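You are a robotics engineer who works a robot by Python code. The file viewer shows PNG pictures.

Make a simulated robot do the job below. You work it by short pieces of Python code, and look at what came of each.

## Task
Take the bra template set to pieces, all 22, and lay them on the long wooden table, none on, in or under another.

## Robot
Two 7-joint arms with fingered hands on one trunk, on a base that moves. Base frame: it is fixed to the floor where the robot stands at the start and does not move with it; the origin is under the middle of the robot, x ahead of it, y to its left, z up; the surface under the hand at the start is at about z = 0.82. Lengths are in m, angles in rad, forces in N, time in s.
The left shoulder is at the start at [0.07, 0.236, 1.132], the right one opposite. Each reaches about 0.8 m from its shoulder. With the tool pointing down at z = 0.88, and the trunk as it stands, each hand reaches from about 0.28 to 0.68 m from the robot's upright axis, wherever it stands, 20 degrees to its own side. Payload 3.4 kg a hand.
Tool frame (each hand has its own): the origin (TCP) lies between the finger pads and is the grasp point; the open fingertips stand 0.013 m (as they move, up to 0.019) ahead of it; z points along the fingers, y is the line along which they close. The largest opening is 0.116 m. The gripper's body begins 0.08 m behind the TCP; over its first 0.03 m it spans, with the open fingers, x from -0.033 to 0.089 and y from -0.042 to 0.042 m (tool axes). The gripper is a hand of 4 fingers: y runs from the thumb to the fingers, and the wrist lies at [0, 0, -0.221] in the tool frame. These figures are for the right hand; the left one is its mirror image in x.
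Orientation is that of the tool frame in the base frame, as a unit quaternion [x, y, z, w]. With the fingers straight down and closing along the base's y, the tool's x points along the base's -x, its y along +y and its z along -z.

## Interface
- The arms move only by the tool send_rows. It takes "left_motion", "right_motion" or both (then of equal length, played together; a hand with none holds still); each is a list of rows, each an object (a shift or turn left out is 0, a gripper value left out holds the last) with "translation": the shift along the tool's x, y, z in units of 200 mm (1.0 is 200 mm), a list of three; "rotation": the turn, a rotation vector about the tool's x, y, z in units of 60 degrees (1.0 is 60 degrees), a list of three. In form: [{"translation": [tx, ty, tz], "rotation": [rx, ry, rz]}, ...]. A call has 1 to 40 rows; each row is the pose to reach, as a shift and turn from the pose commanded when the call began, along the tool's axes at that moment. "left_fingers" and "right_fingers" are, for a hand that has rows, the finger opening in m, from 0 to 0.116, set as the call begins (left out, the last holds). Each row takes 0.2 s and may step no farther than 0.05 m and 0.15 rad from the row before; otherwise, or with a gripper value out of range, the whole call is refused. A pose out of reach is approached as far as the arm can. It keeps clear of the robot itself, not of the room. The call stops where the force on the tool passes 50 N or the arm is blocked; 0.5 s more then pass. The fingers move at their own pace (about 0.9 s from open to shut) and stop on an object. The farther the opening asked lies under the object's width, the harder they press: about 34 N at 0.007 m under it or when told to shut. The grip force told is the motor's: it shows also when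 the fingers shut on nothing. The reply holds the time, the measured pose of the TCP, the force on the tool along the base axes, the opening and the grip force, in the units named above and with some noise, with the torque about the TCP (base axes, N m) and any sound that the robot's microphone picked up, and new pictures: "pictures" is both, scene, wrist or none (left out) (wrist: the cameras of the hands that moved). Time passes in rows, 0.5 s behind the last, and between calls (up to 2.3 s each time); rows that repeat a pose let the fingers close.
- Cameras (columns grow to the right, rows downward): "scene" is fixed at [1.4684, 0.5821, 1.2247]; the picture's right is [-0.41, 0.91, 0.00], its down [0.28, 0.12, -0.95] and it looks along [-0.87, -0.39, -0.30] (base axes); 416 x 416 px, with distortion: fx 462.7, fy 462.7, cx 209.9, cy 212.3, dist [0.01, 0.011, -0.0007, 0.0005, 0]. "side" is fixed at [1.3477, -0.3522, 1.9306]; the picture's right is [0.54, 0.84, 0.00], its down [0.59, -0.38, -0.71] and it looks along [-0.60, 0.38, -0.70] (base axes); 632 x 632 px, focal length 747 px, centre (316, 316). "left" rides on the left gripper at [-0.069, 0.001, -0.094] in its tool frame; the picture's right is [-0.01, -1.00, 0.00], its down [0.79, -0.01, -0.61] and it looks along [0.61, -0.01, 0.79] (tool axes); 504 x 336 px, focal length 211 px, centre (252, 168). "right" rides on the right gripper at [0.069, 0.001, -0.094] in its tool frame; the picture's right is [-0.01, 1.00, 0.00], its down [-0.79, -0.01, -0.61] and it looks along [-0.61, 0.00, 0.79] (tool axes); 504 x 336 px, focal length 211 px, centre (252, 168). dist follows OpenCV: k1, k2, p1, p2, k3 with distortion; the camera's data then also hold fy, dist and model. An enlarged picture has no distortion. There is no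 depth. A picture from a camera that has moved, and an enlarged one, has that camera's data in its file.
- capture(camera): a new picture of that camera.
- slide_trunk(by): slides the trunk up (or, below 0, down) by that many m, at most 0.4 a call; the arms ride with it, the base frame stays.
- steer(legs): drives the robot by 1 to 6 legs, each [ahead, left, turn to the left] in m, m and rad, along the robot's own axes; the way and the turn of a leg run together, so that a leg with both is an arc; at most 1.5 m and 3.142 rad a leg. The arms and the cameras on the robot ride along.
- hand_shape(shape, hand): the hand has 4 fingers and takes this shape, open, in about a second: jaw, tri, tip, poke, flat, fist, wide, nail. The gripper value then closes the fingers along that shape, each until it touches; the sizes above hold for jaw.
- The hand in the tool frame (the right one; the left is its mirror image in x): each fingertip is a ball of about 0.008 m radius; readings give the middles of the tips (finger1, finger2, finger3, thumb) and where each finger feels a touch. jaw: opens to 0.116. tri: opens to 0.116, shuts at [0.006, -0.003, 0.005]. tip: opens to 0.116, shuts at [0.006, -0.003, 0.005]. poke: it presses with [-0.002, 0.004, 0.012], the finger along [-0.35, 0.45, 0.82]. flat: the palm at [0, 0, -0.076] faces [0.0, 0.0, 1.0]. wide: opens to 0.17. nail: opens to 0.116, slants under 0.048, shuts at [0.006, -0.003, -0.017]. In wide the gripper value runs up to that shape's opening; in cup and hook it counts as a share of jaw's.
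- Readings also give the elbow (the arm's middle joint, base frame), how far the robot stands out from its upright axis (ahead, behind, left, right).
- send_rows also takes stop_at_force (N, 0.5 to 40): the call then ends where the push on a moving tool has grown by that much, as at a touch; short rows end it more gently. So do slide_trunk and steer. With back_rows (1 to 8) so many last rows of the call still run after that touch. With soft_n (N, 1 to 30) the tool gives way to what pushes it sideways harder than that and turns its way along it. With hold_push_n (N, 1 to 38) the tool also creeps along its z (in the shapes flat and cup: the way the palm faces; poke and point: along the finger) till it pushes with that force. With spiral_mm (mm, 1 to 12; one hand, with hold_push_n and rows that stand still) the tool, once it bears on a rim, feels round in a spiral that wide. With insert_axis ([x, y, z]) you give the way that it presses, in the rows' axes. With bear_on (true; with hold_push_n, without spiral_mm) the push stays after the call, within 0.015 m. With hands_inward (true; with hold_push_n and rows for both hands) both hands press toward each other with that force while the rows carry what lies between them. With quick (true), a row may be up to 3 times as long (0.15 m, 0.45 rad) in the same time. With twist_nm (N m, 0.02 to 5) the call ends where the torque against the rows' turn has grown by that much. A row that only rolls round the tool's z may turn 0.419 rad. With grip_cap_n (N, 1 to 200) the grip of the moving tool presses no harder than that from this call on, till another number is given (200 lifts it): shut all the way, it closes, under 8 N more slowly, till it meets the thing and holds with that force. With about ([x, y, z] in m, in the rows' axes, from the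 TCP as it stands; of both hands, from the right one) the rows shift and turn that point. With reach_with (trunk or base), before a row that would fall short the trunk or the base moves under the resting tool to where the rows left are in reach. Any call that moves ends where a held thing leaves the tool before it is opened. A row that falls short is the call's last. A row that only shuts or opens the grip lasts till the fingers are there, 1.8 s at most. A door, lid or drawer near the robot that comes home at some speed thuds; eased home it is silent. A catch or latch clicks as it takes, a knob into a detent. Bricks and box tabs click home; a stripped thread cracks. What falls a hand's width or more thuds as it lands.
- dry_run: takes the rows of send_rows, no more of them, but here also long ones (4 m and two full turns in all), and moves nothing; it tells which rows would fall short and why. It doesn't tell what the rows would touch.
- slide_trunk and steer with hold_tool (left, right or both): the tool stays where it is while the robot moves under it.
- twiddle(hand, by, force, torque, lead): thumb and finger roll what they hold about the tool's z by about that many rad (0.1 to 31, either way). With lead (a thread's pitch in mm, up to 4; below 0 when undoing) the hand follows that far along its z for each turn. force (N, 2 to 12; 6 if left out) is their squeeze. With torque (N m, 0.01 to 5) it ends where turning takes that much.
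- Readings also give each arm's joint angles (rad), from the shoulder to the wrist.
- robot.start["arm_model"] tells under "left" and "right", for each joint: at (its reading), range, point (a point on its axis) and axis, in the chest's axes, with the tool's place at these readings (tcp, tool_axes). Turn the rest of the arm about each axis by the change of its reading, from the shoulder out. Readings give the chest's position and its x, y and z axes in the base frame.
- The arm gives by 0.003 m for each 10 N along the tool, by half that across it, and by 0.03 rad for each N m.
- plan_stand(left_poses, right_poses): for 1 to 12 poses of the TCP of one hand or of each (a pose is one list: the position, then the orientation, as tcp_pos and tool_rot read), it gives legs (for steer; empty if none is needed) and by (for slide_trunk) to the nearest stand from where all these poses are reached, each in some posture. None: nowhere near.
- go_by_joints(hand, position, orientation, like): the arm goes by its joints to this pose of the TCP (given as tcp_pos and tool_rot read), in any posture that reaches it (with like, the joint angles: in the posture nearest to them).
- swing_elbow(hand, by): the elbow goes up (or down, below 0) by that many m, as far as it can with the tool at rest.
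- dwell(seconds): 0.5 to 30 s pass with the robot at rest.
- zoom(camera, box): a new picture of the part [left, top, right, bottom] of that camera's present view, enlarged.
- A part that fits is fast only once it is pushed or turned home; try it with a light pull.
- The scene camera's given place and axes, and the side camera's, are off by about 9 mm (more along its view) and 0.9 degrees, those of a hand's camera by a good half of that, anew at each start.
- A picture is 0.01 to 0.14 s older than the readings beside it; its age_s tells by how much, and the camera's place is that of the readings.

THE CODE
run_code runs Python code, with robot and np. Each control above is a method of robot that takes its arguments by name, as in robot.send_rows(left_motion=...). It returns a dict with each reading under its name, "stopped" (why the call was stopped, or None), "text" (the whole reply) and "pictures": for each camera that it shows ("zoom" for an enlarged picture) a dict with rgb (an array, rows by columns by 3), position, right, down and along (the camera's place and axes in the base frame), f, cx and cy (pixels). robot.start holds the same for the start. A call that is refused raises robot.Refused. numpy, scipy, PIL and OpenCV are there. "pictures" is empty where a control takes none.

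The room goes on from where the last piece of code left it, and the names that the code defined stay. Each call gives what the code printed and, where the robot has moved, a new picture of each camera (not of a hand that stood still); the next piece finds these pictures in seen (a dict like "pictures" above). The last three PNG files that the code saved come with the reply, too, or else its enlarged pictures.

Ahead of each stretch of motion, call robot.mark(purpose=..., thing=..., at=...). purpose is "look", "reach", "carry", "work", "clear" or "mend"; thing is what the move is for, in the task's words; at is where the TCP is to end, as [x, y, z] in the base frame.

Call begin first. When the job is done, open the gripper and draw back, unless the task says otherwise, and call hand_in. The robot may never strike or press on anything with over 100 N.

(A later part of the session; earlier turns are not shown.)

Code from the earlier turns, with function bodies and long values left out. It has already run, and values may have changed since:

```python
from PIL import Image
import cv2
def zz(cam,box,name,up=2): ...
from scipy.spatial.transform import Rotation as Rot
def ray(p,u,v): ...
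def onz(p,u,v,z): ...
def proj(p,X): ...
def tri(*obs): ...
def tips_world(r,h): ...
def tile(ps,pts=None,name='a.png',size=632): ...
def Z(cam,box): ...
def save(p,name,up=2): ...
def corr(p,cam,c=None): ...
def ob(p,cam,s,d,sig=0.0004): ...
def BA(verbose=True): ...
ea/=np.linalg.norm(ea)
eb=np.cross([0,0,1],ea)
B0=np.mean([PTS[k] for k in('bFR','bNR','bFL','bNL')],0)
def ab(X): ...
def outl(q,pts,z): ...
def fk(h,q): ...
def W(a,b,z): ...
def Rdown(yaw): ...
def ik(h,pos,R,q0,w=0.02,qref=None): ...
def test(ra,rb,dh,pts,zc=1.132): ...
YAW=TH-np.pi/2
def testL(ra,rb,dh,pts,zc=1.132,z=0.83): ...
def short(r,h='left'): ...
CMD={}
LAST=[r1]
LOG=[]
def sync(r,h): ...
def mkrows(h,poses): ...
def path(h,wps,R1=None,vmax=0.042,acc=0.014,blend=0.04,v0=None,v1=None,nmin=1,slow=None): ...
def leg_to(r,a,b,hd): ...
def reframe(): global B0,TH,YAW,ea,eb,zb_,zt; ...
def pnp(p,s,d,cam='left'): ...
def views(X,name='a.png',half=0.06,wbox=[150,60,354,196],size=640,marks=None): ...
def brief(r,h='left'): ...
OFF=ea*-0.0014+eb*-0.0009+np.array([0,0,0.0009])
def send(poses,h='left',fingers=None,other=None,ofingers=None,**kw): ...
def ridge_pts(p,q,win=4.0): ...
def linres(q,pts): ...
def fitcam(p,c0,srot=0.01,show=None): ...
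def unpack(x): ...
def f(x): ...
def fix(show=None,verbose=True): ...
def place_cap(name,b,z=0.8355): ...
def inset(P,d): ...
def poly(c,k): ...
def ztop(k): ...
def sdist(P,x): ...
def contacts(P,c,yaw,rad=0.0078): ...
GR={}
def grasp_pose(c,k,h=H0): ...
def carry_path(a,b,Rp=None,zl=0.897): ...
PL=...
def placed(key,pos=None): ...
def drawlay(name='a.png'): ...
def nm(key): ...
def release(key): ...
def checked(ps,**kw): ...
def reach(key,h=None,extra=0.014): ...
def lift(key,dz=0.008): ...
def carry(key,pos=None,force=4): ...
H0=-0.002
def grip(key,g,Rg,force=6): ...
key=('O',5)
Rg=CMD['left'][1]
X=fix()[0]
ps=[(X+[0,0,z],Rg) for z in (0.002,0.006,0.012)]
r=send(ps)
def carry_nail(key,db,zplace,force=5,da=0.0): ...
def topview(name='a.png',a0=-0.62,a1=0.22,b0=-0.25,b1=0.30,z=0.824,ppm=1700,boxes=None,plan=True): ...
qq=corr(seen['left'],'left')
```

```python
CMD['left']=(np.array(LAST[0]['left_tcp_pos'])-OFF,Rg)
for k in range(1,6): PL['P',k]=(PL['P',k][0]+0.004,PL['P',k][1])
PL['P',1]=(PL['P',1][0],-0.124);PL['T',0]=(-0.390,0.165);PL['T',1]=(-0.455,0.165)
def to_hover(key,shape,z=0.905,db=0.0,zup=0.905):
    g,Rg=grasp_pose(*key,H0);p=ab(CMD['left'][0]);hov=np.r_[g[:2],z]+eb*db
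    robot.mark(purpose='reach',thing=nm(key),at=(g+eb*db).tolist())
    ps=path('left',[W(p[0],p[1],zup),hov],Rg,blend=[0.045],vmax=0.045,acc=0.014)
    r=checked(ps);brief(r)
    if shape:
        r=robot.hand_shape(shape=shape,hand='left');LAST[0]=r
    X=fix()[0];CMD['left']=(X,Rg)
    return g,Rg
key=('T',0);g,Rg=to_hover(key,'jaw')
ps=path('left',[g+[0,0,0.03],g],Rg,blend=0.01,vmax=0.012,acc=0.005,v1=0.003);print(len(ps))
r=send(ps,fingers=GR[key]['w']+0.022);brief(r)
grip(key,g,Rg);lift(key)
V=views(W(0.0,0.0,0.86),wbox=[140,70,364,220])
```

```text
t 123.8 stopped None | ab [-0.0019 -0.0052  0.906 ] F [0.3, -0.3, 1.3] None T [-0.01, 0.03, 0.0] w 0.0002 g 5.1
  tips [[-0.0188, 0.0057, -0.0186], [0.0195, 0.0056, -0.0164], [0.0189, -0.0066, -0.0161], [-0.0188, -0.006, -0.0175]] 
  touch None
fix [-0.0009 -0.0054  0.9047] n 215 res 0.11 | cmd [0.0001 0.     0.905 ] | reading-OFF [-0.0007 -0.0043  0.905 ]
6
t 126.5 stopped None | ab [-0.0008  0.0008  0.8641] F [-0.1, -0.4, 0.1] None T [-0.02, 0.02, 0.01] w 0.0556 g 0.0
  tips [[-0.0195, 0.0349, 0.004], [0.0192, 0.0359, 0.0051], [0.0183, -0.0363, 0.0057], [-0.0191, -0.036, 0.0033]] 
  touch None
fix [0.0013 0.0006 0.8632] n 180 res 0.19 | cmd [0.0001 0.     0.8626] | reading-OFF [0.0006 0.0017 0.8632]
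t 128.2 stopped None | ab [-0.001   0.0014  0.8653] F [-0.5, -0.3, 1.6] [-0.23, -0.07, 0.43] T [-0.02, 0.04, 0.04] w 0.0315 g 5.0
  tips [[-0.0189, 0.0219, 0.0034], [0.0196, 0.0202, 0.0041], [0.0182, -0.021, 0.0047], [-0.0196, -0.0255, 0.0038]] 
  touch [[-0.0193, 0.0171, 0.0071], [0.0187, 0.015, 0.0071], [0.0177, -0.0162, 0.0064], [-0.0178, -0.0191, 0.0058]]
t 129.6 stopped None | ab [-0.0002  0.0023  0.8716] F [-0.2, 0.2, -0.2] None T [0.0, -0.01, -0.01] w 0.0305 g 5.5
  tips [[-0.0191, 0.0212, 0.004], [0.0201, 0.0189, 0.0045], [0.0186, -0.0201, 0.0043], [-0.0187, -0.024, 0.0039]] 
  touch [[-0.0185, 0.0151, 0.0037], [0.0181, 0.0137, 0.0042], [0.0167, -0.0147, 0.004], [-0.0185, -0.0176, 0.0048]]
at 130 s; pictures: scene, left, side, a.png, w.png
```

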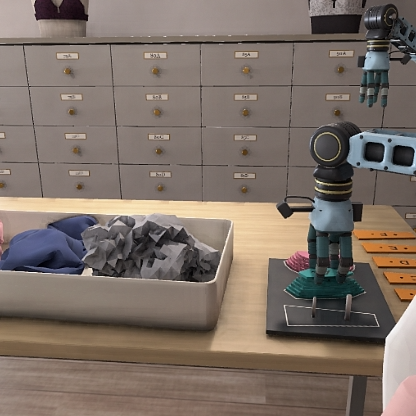

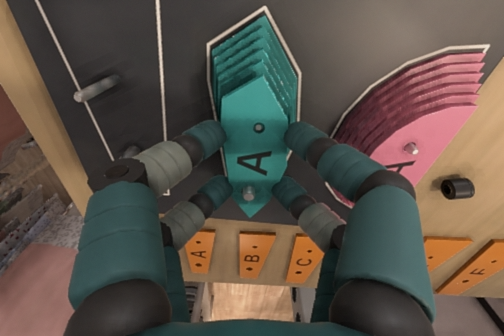

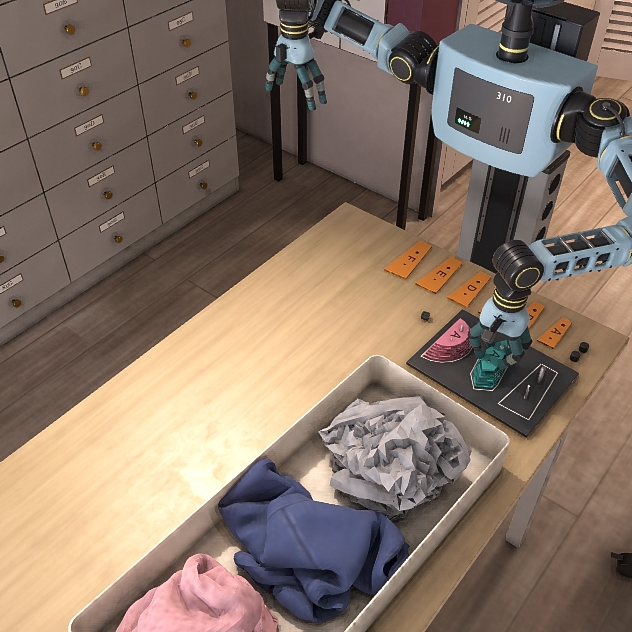

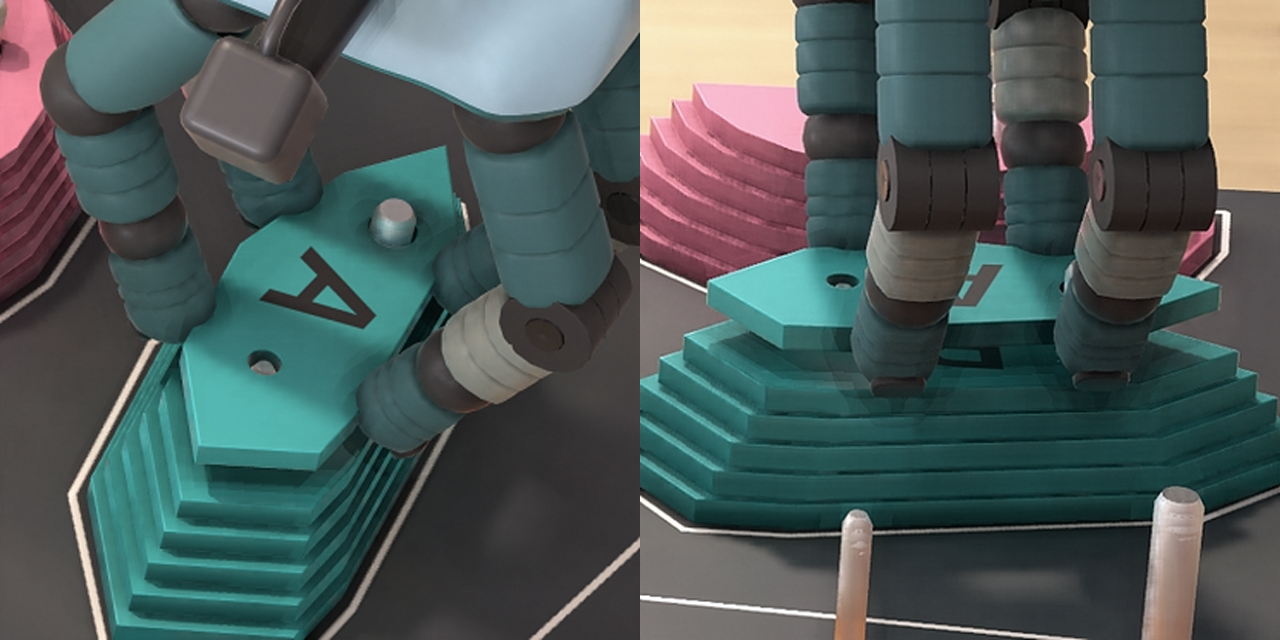

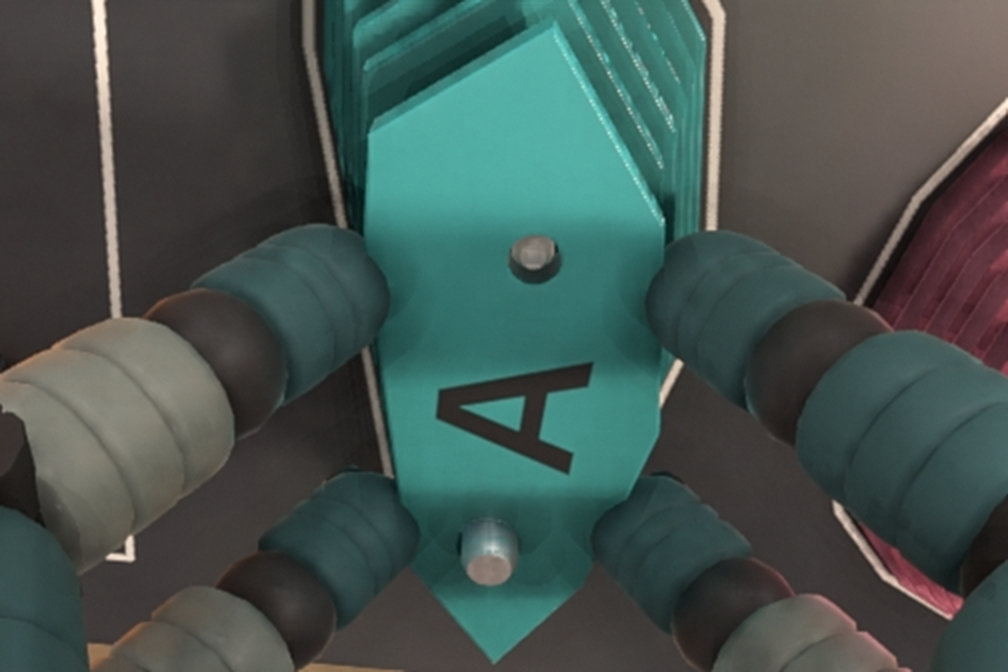

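```python
carry(('T',0));print(LAST[0]['left_joint angles'],ab(LAST[0]['left_elbow']));release(('T',0))
key=('T',1);g,Rg=reach(key,-0.0022);grip(key,g,Rg);lift(key)
V=views(W(0.0,0.0,0.855),wbox=[140,70,364,220])
```

```text
t 133.5 stopped None | ab [-0.3895  0.17    0.833 ] F [-0.8, 1.3, 3.9] None T [0.05, 0.09, 0.01] w 0.031 g 4.2
  tips [[-0.0191, 0.0218, 0.0038], [0.0193, 0.0194, 0.0059], [0.0186, -0.0201, 0.0043], [-0.0187, -0.024, 0.0039]] 
  touch [[-0.0192, 0.0161, 0.004], [0.018, 0.0142, 0.0057], [0.017, -0.0191, 0.0091], [-0.0179, -0.0179, 0.0039]]
[1.307, 0.068, -1.562, 1.688, -1.826, 1.599, 0.148] [-0.0856  0.1848  1.0566]
t 134.9 stopped None | ab [-0.3905  0.1712  0.8339] F [-0.8, -0.5, 1.8] [0.42, 0.28, 4.4] T [-0.06, 0.03, -0.02] w 0.0434 g 3.5
  tips [[-0.0193, 0.0272, 0.004], [0.0188, 0.0271, 0.0034], [0.019, -0.0272, 0.0041], [-0.0197, -0.0293, 0.0047]] 
  touch [[-0.0229, 0.0292, 0.0126], None, [0.0152, -0.0289, 0.0127], [-0.0209, -0.0327, 0.0127]]
t 138.5 stopped None | ab [-0.0007  0.0014  0.8584] F [-0.3, 0.1, 0.3] None T [-0.02, -0.02, 0.0] w 0.0501 g 0.0
  tips [[-0.0191, 0.0321, 0.0045], [0.0192, 0.0331, 0.0049], [0.0193, -0.0335, 0.0052], [-0.0192, -0.0327, 0.0045]] 
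  touch None
fix [0.0011 0.0007 0.8574] n 174 res 0.18 | cmd [-0.0001 -0.      0.8575] | reading-OFF [0.0007 0.0023 0.8575]
t 139.9 stopped None | ab [-0.0008  0.0015  0.8597] F [0.3, 0.4, 3.8] [-0.21, -0.04, 0.84] T [0.0, -0.01, 0.07] w 0.0342 g 4.6
  tips [[-0.0186, 0.0242, 0.0051], [0.019, 0.0215, 0.0044], [0.0197, -0.0229, 0.005], [-0.0192, -0.0255, 0.0038]] 
  touch [[-0.0195, 0.0186, 0.008], [0.0171, 0.0173, 0.0075], [0.0177, -0.018, 0.0083], [-0.0176, -0.0216, 0.0074]]
t 141.2 stopped None | ab [-0.0018  0.0019  0.8665] F [1.0, 0.6, -1.1] None T [0.04, 0.01, 0.01] w 0.0336 g 6.3
  tips [[-0.019, 0.023, 0.0037], [0.0186, 0.0203, 0.0044], [0.0193, -0.0215, 0.004], [-0.0195, -0.0253, 0.0038]] 
  touch [[-0.0188, 0.0182, 0.004], [0.0178, 0.0153, 0.0043], [0.0162, -0.0171, 0.0036], [-0.0179, -0.0204, 0.0043]]
at 141 s; pictures: scene, left, side, a.png, w.png
```

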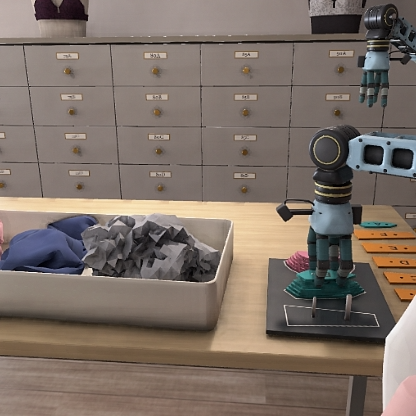

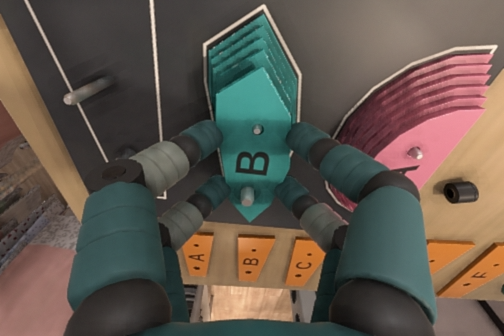

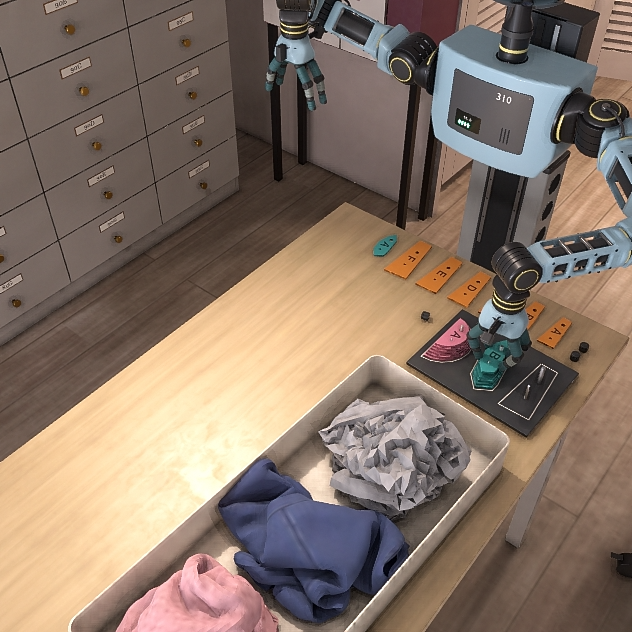

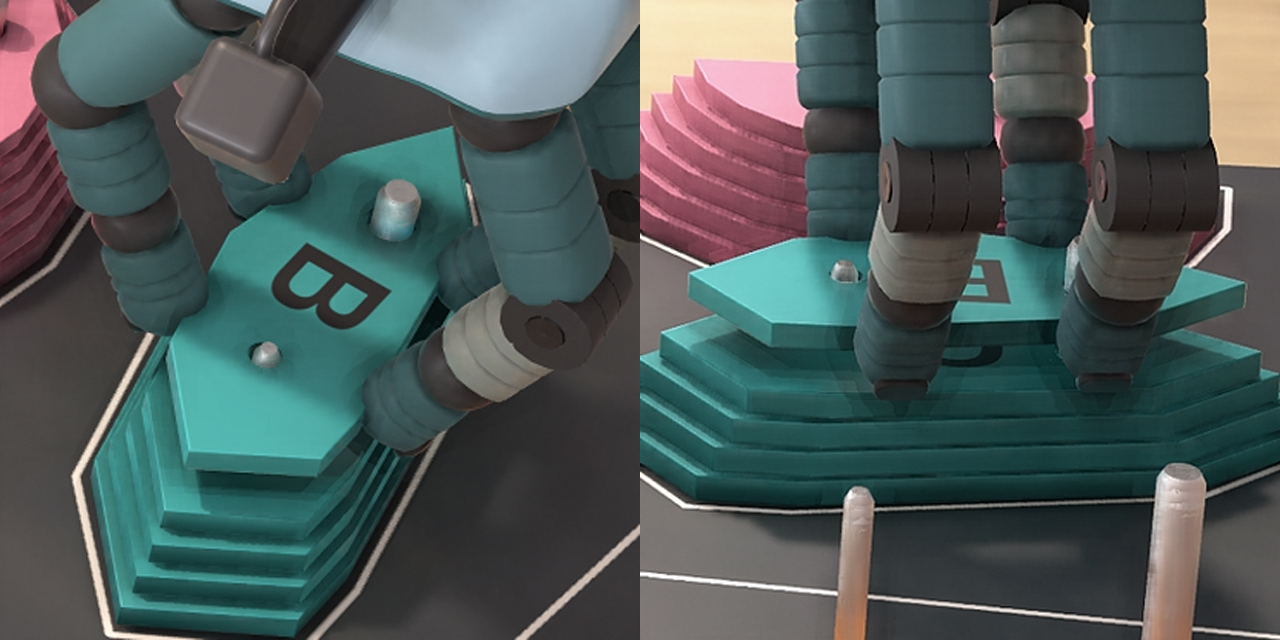

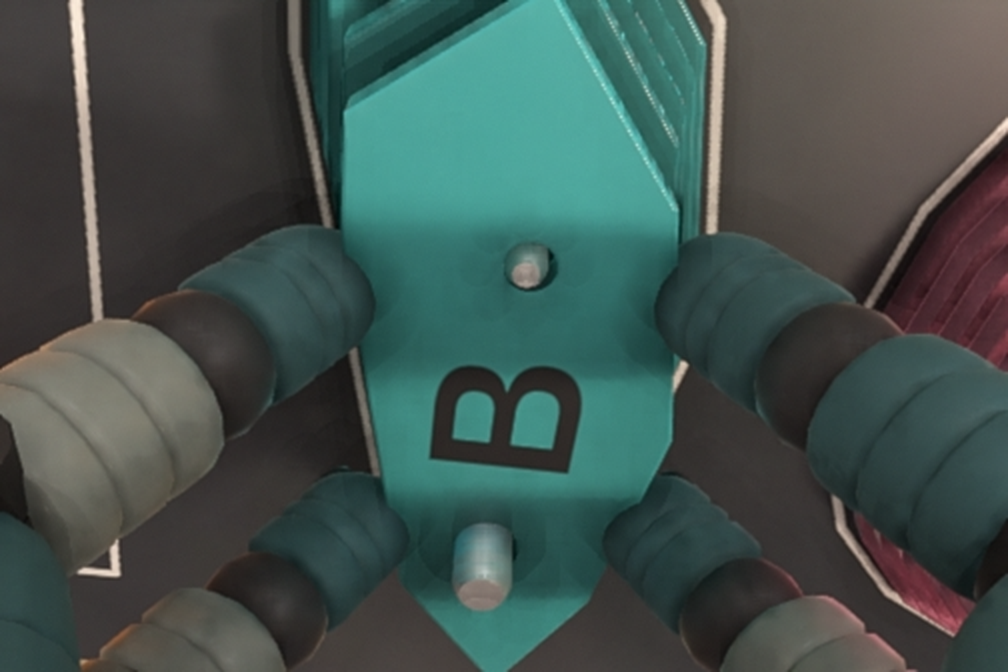

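```python
ZPL=0.8342
carry(('T',1));print(LAST[0]['left_joint angles'],ab(LAST[0]['left_elbow']));release(('T',1))
key=('T',2);g,Rg=grasp_pose(*key,-0.0022);p=ab(CMD['left'][0]);hov=np.r_[g[:2],0.905]
robot.mark(purpose='reach',thing=nm(key),at=g.tolist())
ps=path('left',[W(p[0],p[1],0.905),hov],Rg,blend=[0.045],vmax=0.045,acc=0.014)
r=checked(ps,fingers=GR[key]['w']+0.014);brief(r);fix()
print(r['robot x, y, heading'],ab(r['robot x, y, heading']))
testL(-0.50,0.49,-0.28,[(0,0),(-0.088,0)]+[PL[k] for k in PL if k[0]=='P' or (k[0]=='T' and k[1]>1)],z=0.82)
```

```text
t 146.3 stopped None | ab [-0.456   0.1702  0.8338] F [-0.6, 0.2, 1.3] None T [0.0, 0.03, -0.01] w 0.0327 g 3.7
  tips [[-0.0189, 0.0227, 0.005], [0.0186, 0.0203, 0.0044], [0.019, -0.0223, 0.0053], [-0.0195, -0.0253, 0.0038]] 
  touch [[-0.0185, 0.0173, 0.0055], [0.0186, 0.0151, 0.0043], [0.0174, -0.0195, 0.0066], [-0.0186, -0.0201, 0.0041]]
[1.335, -0.175, -1.585, 1.412, -1.798, 1.567, 0.122] [-0.1529  0.1981  1.0644]
t 147.7 stopped None | ab [-0.4558  0.1701  0.8337] F [-0.2, 0.3, 0.4] [-0.3, 0.18, 0.69] T [-0.02, 0.01, 0.02] w 0.0449 g 0.1
  tips [[-0.0188, 0.0288, 0.0037], [0.019, 0.0284, 0.0042], [0.0194, -0.032, 0.0041], [-0.0189, -0.0301, 0.0039]] 
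  touch [None, None, None, [-0.0205, -0.0334, 0.0129]]
t 152.1 stopped None | ab [-0.0013  0.0011  0.9066] F [0.0, -0.6, 0.2] None T [-0.01, 0.04, -0.01] w 0.0545 g 0.0
  tips [[-0.0187, 0.0347, 0.0052], [0.0193, 0.0342, 0.0049], [0.0194, -0.0348, 0.0049], [-0.0191, -0.0366, 0.0053]] 
  touch None
fix [-0.0003 -0.0002  0.905 ] n 199 res 0.1 | cmd [-0.0003  0.      0.905 ] | reading-OFF [0.0001 0.002  0.9057]
[0.2749, 0.8772, -1.285] [-0.314   0.5218 -1.285 ]
(0, 0) [ 0.333  0.616 -0.312] d=0.474 [ 0.75  1.71 -1.16  1.43 -1.41  1.19 -1.58] 0.0 elbow [-0.03  0.28  1.15]
(-0.088, 0) [ 0.357  0.531 -0.312] d=0.425 [ 0.75  1.69 -1.11  1.7  -1.52  1.21 -1.27] 0.0 elbow [-0.03  0.28  1.15]
(-0.52, 0.165) [ 0.318  0.071 -0.312] d=0.313 [ 0.96  0.61 -1.33  2.21 -2.05  1.75  0.2 ] 0.0 elbow [-0.22  0.13  1.  ]
(-0.255, 0.024) [ 0.38   0.364 -0.312] d=0.351 [ 0.77  1.46 -1.04  2.04 -1.76  1.38 -0.71] 0.0 elbow [-0.05  0.24  1.1 ]
(-0.335, 0.018) [ 0.408  0.289 -0.312] d=0.357 [ 0.87  1.2  -1.08  2.02 -1.86  1.52 -0.52] 0.0 elbow [-0.09  0.19  1.06]
(-0.417, 0.028) [ 0.421  0.207 -0.312] d=0.366 [ 0.97  0.94 -1.17  1.98 -1.92  1.61 -0.33] 0.0 elbow [-0.14  0.15  1.04]
(-0.503, 0.028) [ 0.445  0.125 -0.312] d=0.403 [ 1.08  0.66 -1.27  1.8  -1.95  1.64 -0.21] 0.0 elbow [-0.21  0.12  1.03]
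(-0.188, -0.124) [ 0.504  0.47  -0.312] d=0.504 [ 1.04  1.1  -1.1   1.23 -1.78  1.49 -1.21] 0.0 elbow [-0.11  0.17  1.07]
(-0.261, -0.118) [ 0.518  0.398 -0.312] d=0.488 [ 1.07  1.02 -1.13  1.34 -1.82  1.52 -1.02] 0.0 elbow [-0.13  0.15  1.06]
(-0.338, -0.124) [ 0.545  0.325 -0.312] d=0.495 [ 1.14  0.84 -1.2   1.3  -1.85  1.54 -0.88] 0.0 elbow [-0.17  0.13  1.06]
(-0.419, -0.122) [ 0.566  0.247 -0.312] d=0.507 [ 1.2   0.64 -1.26  1.22 -1.87  1.55 -0.76] 0.0 elbow [-0.22  0.11  1.06]
(-0.503, -0.126) [ 0.593  0.167 -0.312] d=0.537 [ 1.28  0.37 -1.33  0.97 -1.86  1.52 -0.72] 0.0 elbow [-0.29  0.09  1.06]
at 152 s; pictures: scene, left, side
```

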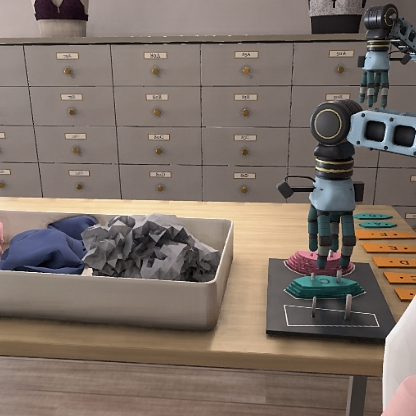

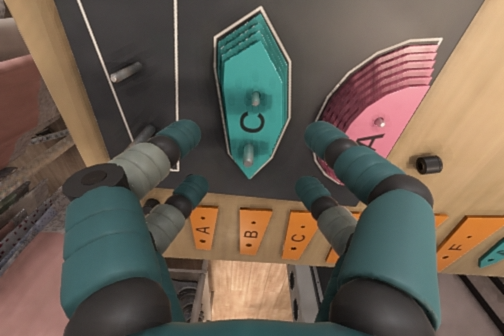

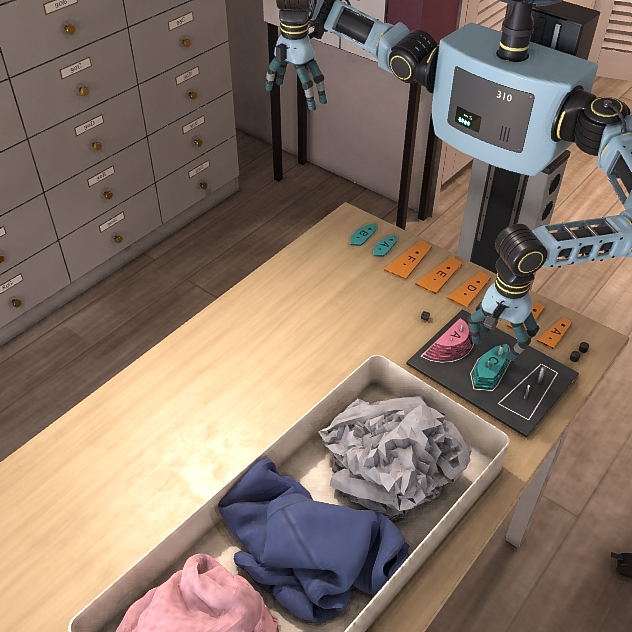

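```python
leg=leg_to(LAST[0],-0.50,0.492,YAW-0.28);print(leg)
robot.mark(purpose='reach',thing=nm(key),at=g.tolist())
r=robot.steer(legs=[leg],hold_tool='left');LAST[0]=r;brief(r)
print(r['robot x, y, heading'],ab(r['robot x, y, heading']),r['left_joint angles'],r['left_tool_rot'],Rg.as_quat())
X=fix()[0]
```

```text
[0.05534536209149106, -0.18073917230062705, -0.2832788264755579]
t 156.8 stopped None | ab [-0.0061  0.0013  0.9055] F [0.3, 0.3, 0.7] None T [-0.01, 0.02, 0.01] w 0.0545 g 0.1
  tips [[-0.0187, 0.0347, 0.0052], [0.0193, 0.0342, 0.0049], [0.0194, -0.0348, 0.0049], [-0.0191, -0.0366, 0.0053]] 
  touch None
[0.0991, 0.7915, -1.573] [-0.5067  0.4885 -1.573 ] [1.23, 1.766, -1.302, 1.506, -1.504, 1.517, -1.438] [0.557, 0.83, 0.004, -0.003] [0.552  0.8338 0.     0.    ]
fix [-0.0051 -0.0005  0.9043] n 197 res 0.11 | cmd [-0.0003  0.      0.905 ] | reading-OFF [-0.0047  0.0022  0.9046]
at 157 s; pictures: scene, right, left, side
```

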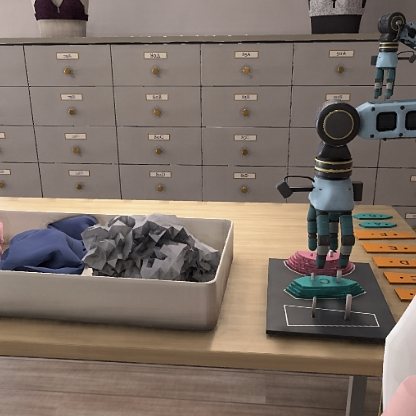

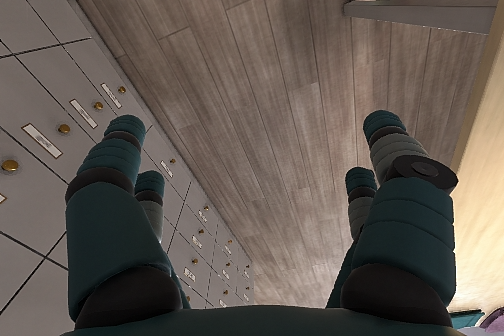

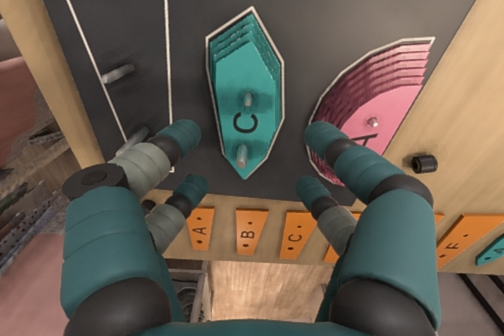

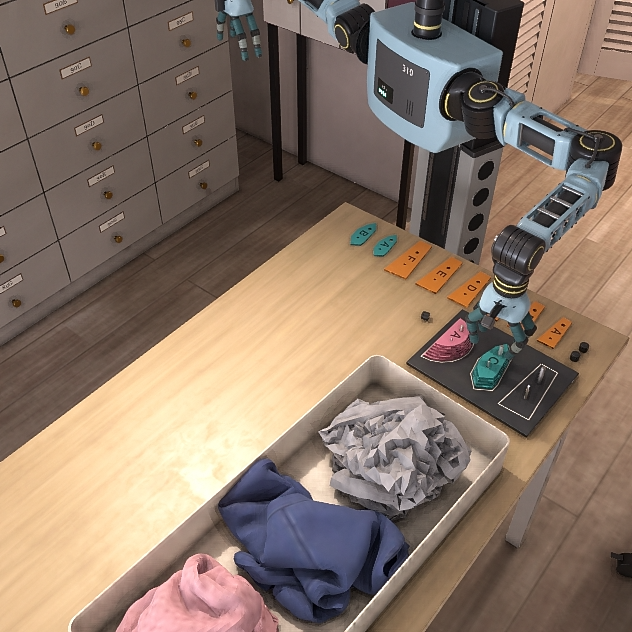

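```python
Rm=Rot.from_quat(r['left_tool_rot'])
CMD['left']=(X,Rm)
ps=path('left',[g+[0,0,0.03],g],Rg,blend=0.012,vmax=0.02,acc=0.008,v1=0.003,slow=(0,0.01,0.004,0.005));print(len(ps))
r=send(ps);brief(r);print(r['left_tool_rot'],Rg.as_quat())
grip(key,g,Rg);lift(key)
V=views(W(0.0,0.0,0.85),wbox=[140,70,364,220])
```

```text
5
t 158.7 stopped None | ab [-0.002   0.0001  0.854 ] F [-0.7, 0.2, 0.2] None T [-0.02, 0.0, 0.01] w 0.0545 g 0.1
  tips [[-0.0187, 0.0347, 0.0052], [0.0193, 0.0342, 0.0049], [0.0194, -0.0348, 0.0049], [-0.0191, -0.0366, 0.0053]] 
  touch None
[0.554, 0.833, 0.002, -0.001] [0.552  0.8338 0.     0.    ]
fix [0.0003 0.0002 0.8529] n 156 res 0.16 | cmd [-0.0003  0.      0.8527] | reading-OFF [-0.0006  0.001   0.8531]
t 160.2 stopped None | ab [-0.0015  0.0007  0.8558] F [0.0, -0.2, 2.1] [-0.1, -0.05, 0.67] T [-0.01, -0.02, 0.01] w 0.0358 g 4.9
  tips [[-0.0191, 0.0255, 0.0043], [0.0189, 0.0237, 0.0043], [0.019, -0.0238, 0.0042], [-0.0187, -0.026, 0.0036]] 
  touch [[-0.0188, 0.0208, 0.0061], [0.018, 0.0191, 0.0059], [0.0172, -0.0182, 0.0061], [-0.0182, -0.0213, 0.0061]]
t 161.4 stopped None | ab [-0.0032  0.0002  0.8617] F [0.1, 0.4, -1.0] None T [-0.01, -0.02, -0.02] w 0.0341 g 6.0
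  tips [[-0.0191, 0.0255, 0.0043], [0.0188, 0.0226, 0.0039], [0.0183, -0.0231, 0.0054], [-0.019, -0.0248, 0.0028]] 
  touch [[-0.0194, 0.0212, 0.0048], [0.0181, 0.0176, 0.0039], [0.0171, -0.0176, 0.0047], [-0.019, -0.0196, 0.0043]]
at 161 s; pictures: scene, left, side, a.png, w.png
```

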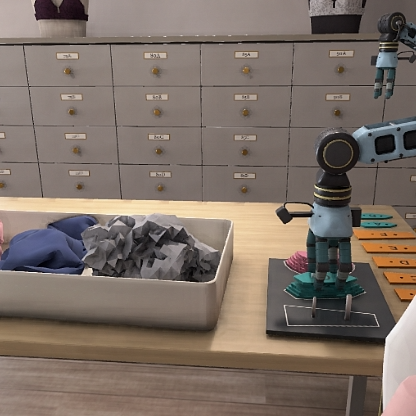

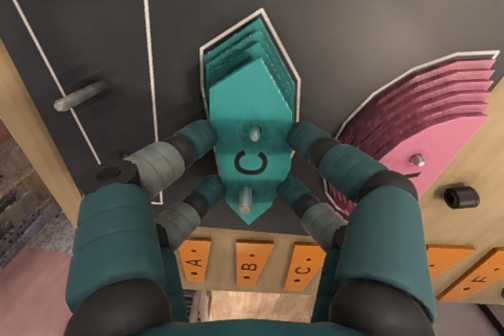

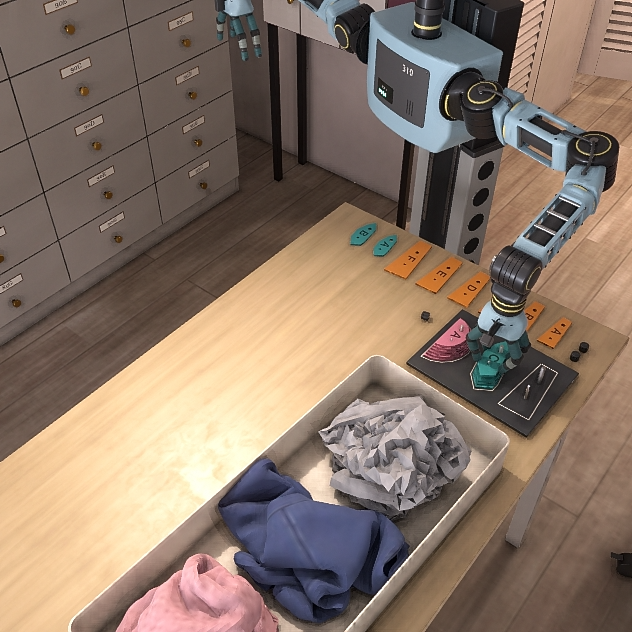

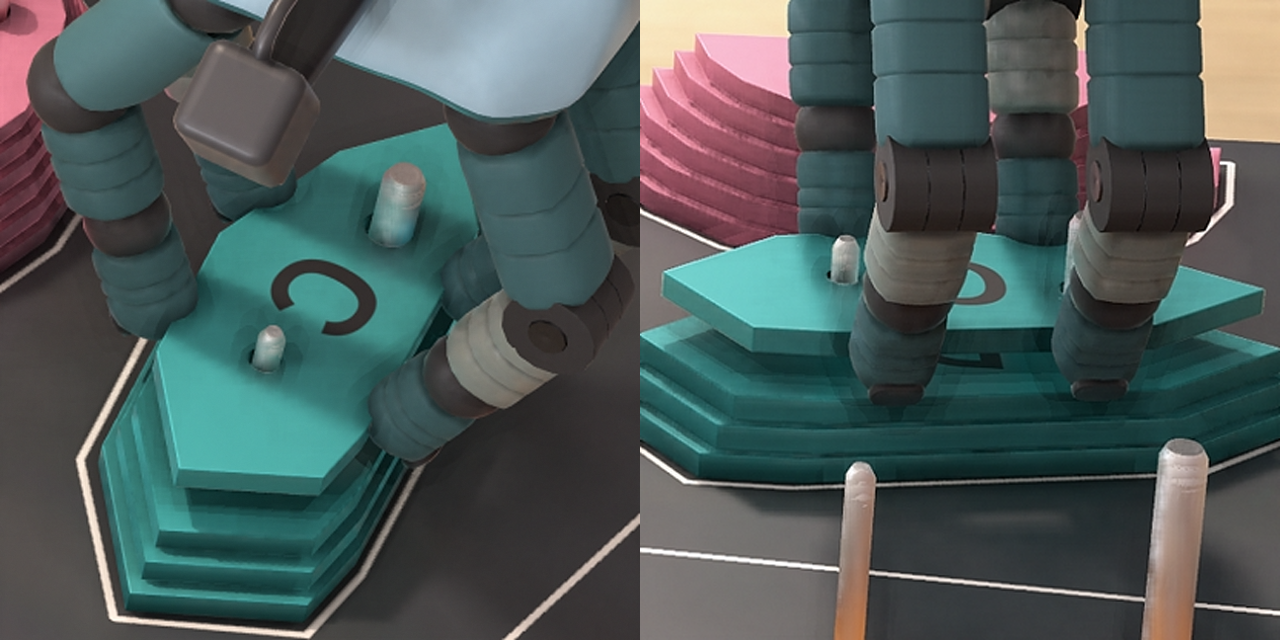

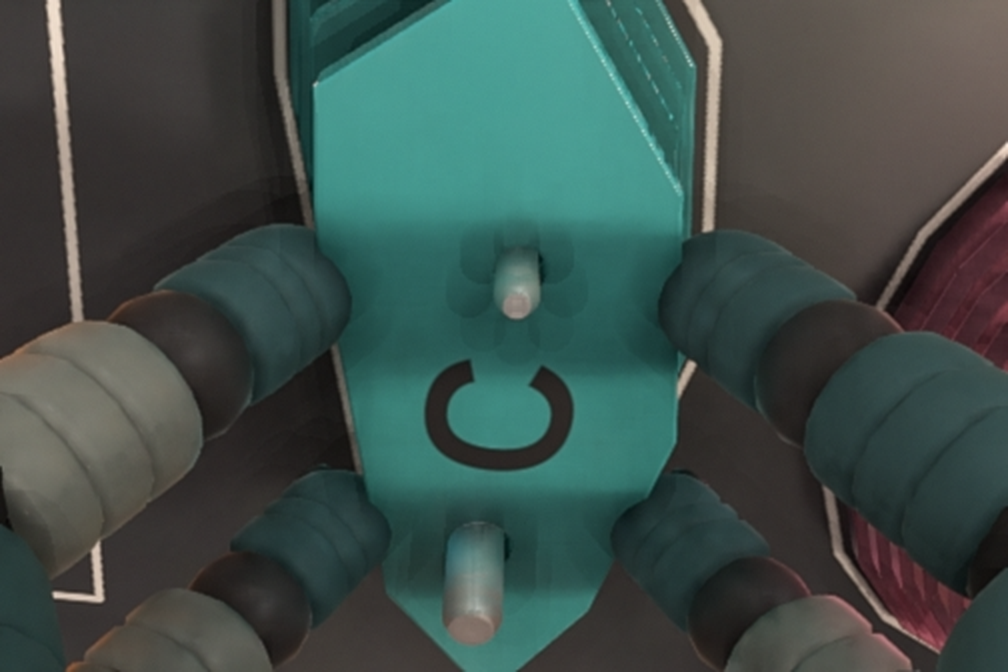

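```python
PL.update({('T',5):(-0.262,0.018),('T',4):(-0.345,0.020),('T',3):(-0.424,0.026),('T',2):(-0.499,0.028),
           ('P',5):(-0.196,-0.128),('P',4):(-0.279,-0.124),('P',3):(-0.358,-0.12),('P',2):(-0.433,-0.114),('P',1):(-0.504,-0.108)})
robot.mark(purpose='carry',thing=nm(key),at=W(*PL[key],ZPL).tolist())
ZPL=0.8355
r=carry(('T',2));print(r['left_joint angles'],r['left_tool_rot'],ab(CMD['left'][0]))
topview()
```

```text
t 166.7 stopped None | ab [-0.5031  0.029   0.8361] F [0.2, -0.2, -0.5] None T [-0.01, -0.01, 0.02] w 0.0357 g 3.5
  tips [[-0.0189, 0.0253, 0.0052], [0.0184, 0.0239, 0.0042], [0.0185, -0.0235, 0.004], [-0.0181, -0.026, 0.0039]] 
  touch [[-0.0197, 0.0201, 0.0053], [0.0185, 0.0177, 0.0042], [0.0175, -0.0181, 0.0042], [-0.018, -0.0213, 0.0036]]
[1.21, 0.703, -1.37, 1.857, -1.847, 1.609, -0.056] [0.554, 0.833, -0.001, 0.0] [-0.499   0.028   0.8355]
at 167 s; pictures: scene, left, side, a.png
```

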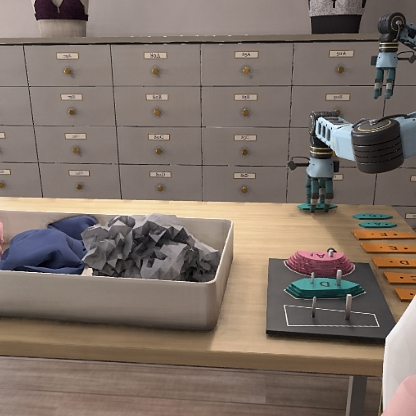

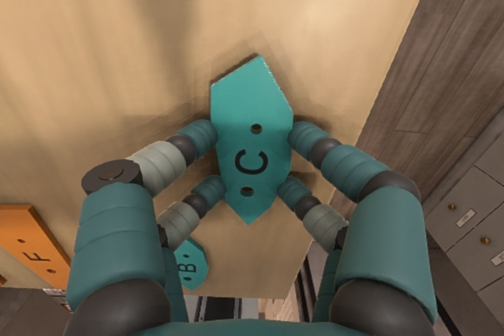

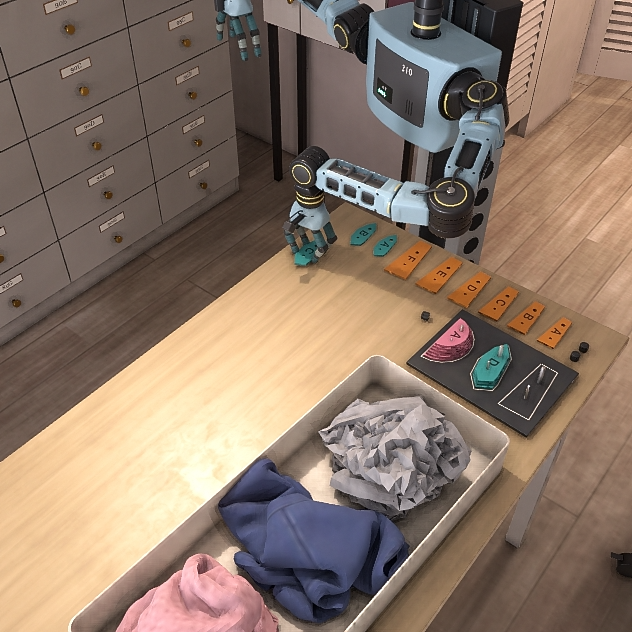

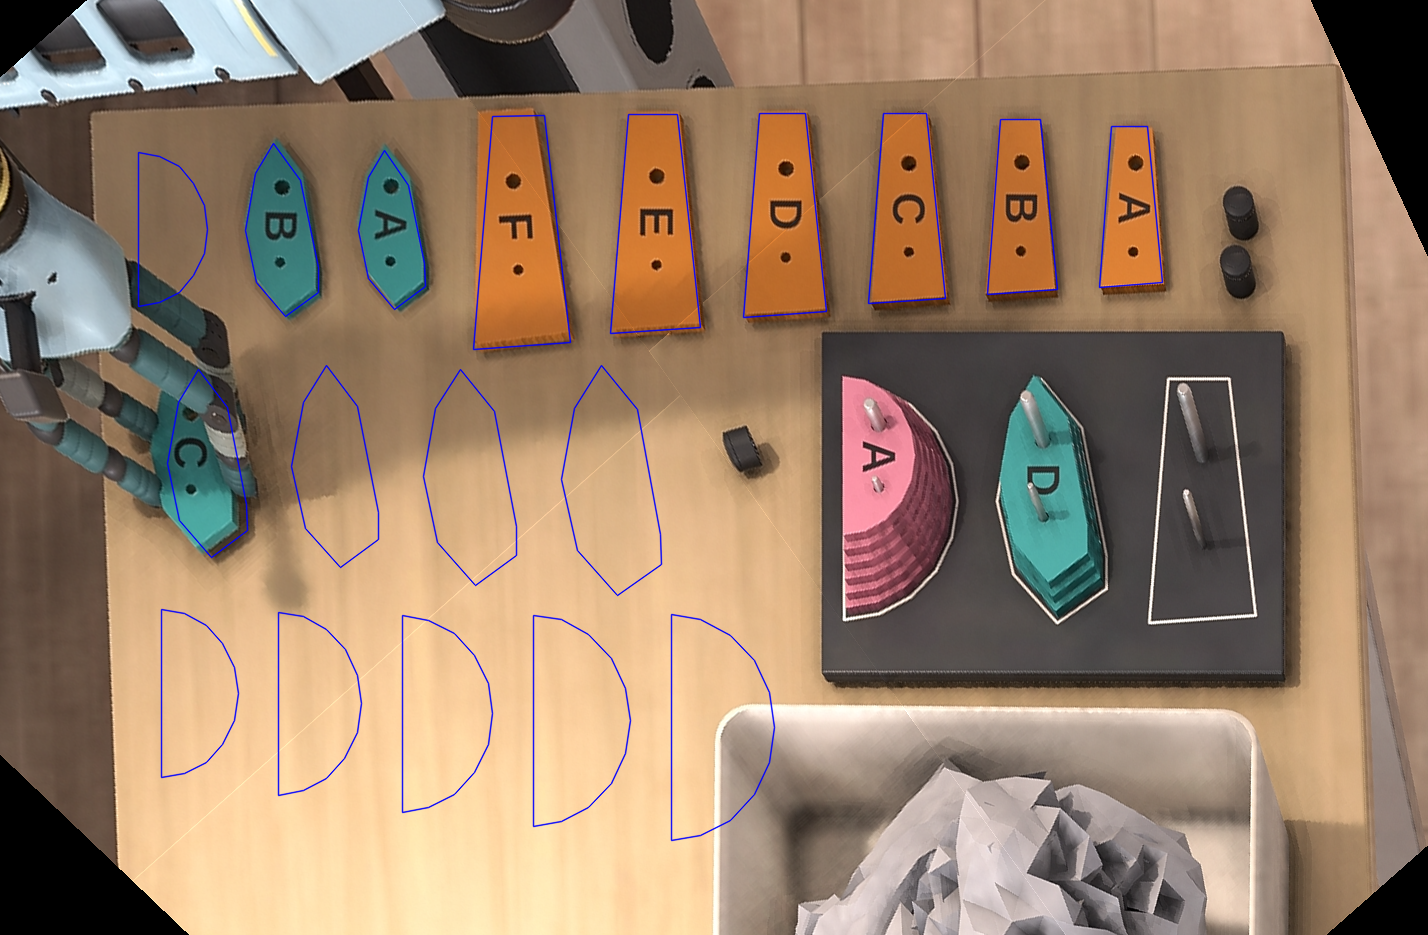

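```python
ZPL=0.8336
r=send([(W(*PL['T',2],ZPL),CMD['left'][1])]);release(('T',2))
key=('T',3);g,Rg=reach(key,-0.0026);grip(key,g,Rg);lift(key)
V=views(W(0.0,0.0,0.848),wbox=[140,70,364,220])
```

```text
t 168.2 stopped None | ab [-0.5019  0.0297  0.8343] F [0.6, 0.4, -0.8] [0.14, -0.07, 0.04] T [0.06, 0.02, 0.02] w 0.0515 g 0.1
  tips [[-0.0188, 0.034, 0.0031], [0.0184, 0.0329, 0.0041], [0.0194, -0.0331, 0.0042], [-0.0188, -0.0336, 0.0046]] 
  touch None
t 172.7 stopped None | ab [-0.003   0.0011  0.8479] F [-0.1, 0.6, 0.1] None T [0.02, -0.02, -0.03] w 0.0574 g 0.1
  tips [[-0.019, 0.0374, 0.0046], [0.0193, 0.037, 0.0042], [0.0196, -0.037, 0.0045], [-0.0196, -0.0363, 0.0043]] 
  touch None
fix [-0.001  -0.0003  0.8467] n 126 res 0.2 | cmd [-0.0005 -0.      0.8474] | reading-OFF [-0.0016  0.002   0.847 ]
t 174.1 stopped None | ab [-0.003   0.0008  0.8489] F [1.1, 0.7, 2.0] [0.05, 0.06, 0.73] T [0.0, -0.06, -0.05] w 0.0405 g 4.8
  tips [[-0.018, 0.0299, 0.0042], [0.0187, 0.0275, 0.0042], [0.0194, -0.026, 0.0044], [-0.0195, -0.0284, 0.0044]] 
  touch [[-0.0189, 0.0243, 0.0065], [0.0181, 0.0224, 0.0069], [0.0162, -0.0208, 0.0079], [-0.0176, -0.0223, 0.0063]]
t 175.5 stopped None | ab [-0.0024  0.0009  0.8554] F [-0.5, 0.0, -0.2] None T [-0.02, 0.0, 0.0] w 0.0378 g 5.9
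  tips [[-0.0186, 0.0284, 0.0042], [0.0188, 0.0248, 0.004], [0.0193, -0.0241, 0.0036], [-0.0194, -0.0279, 0.004]] 
  touch [[-0.019, 0.0226, 0.0041], [0.0179, 0.0199, 0.0044], [0.0172, -0.0187, 0.0041], [-0.0182, -0.0221, 0.0036]]
at 176 s; pictures: scene, left, side, a.png, w.png
```

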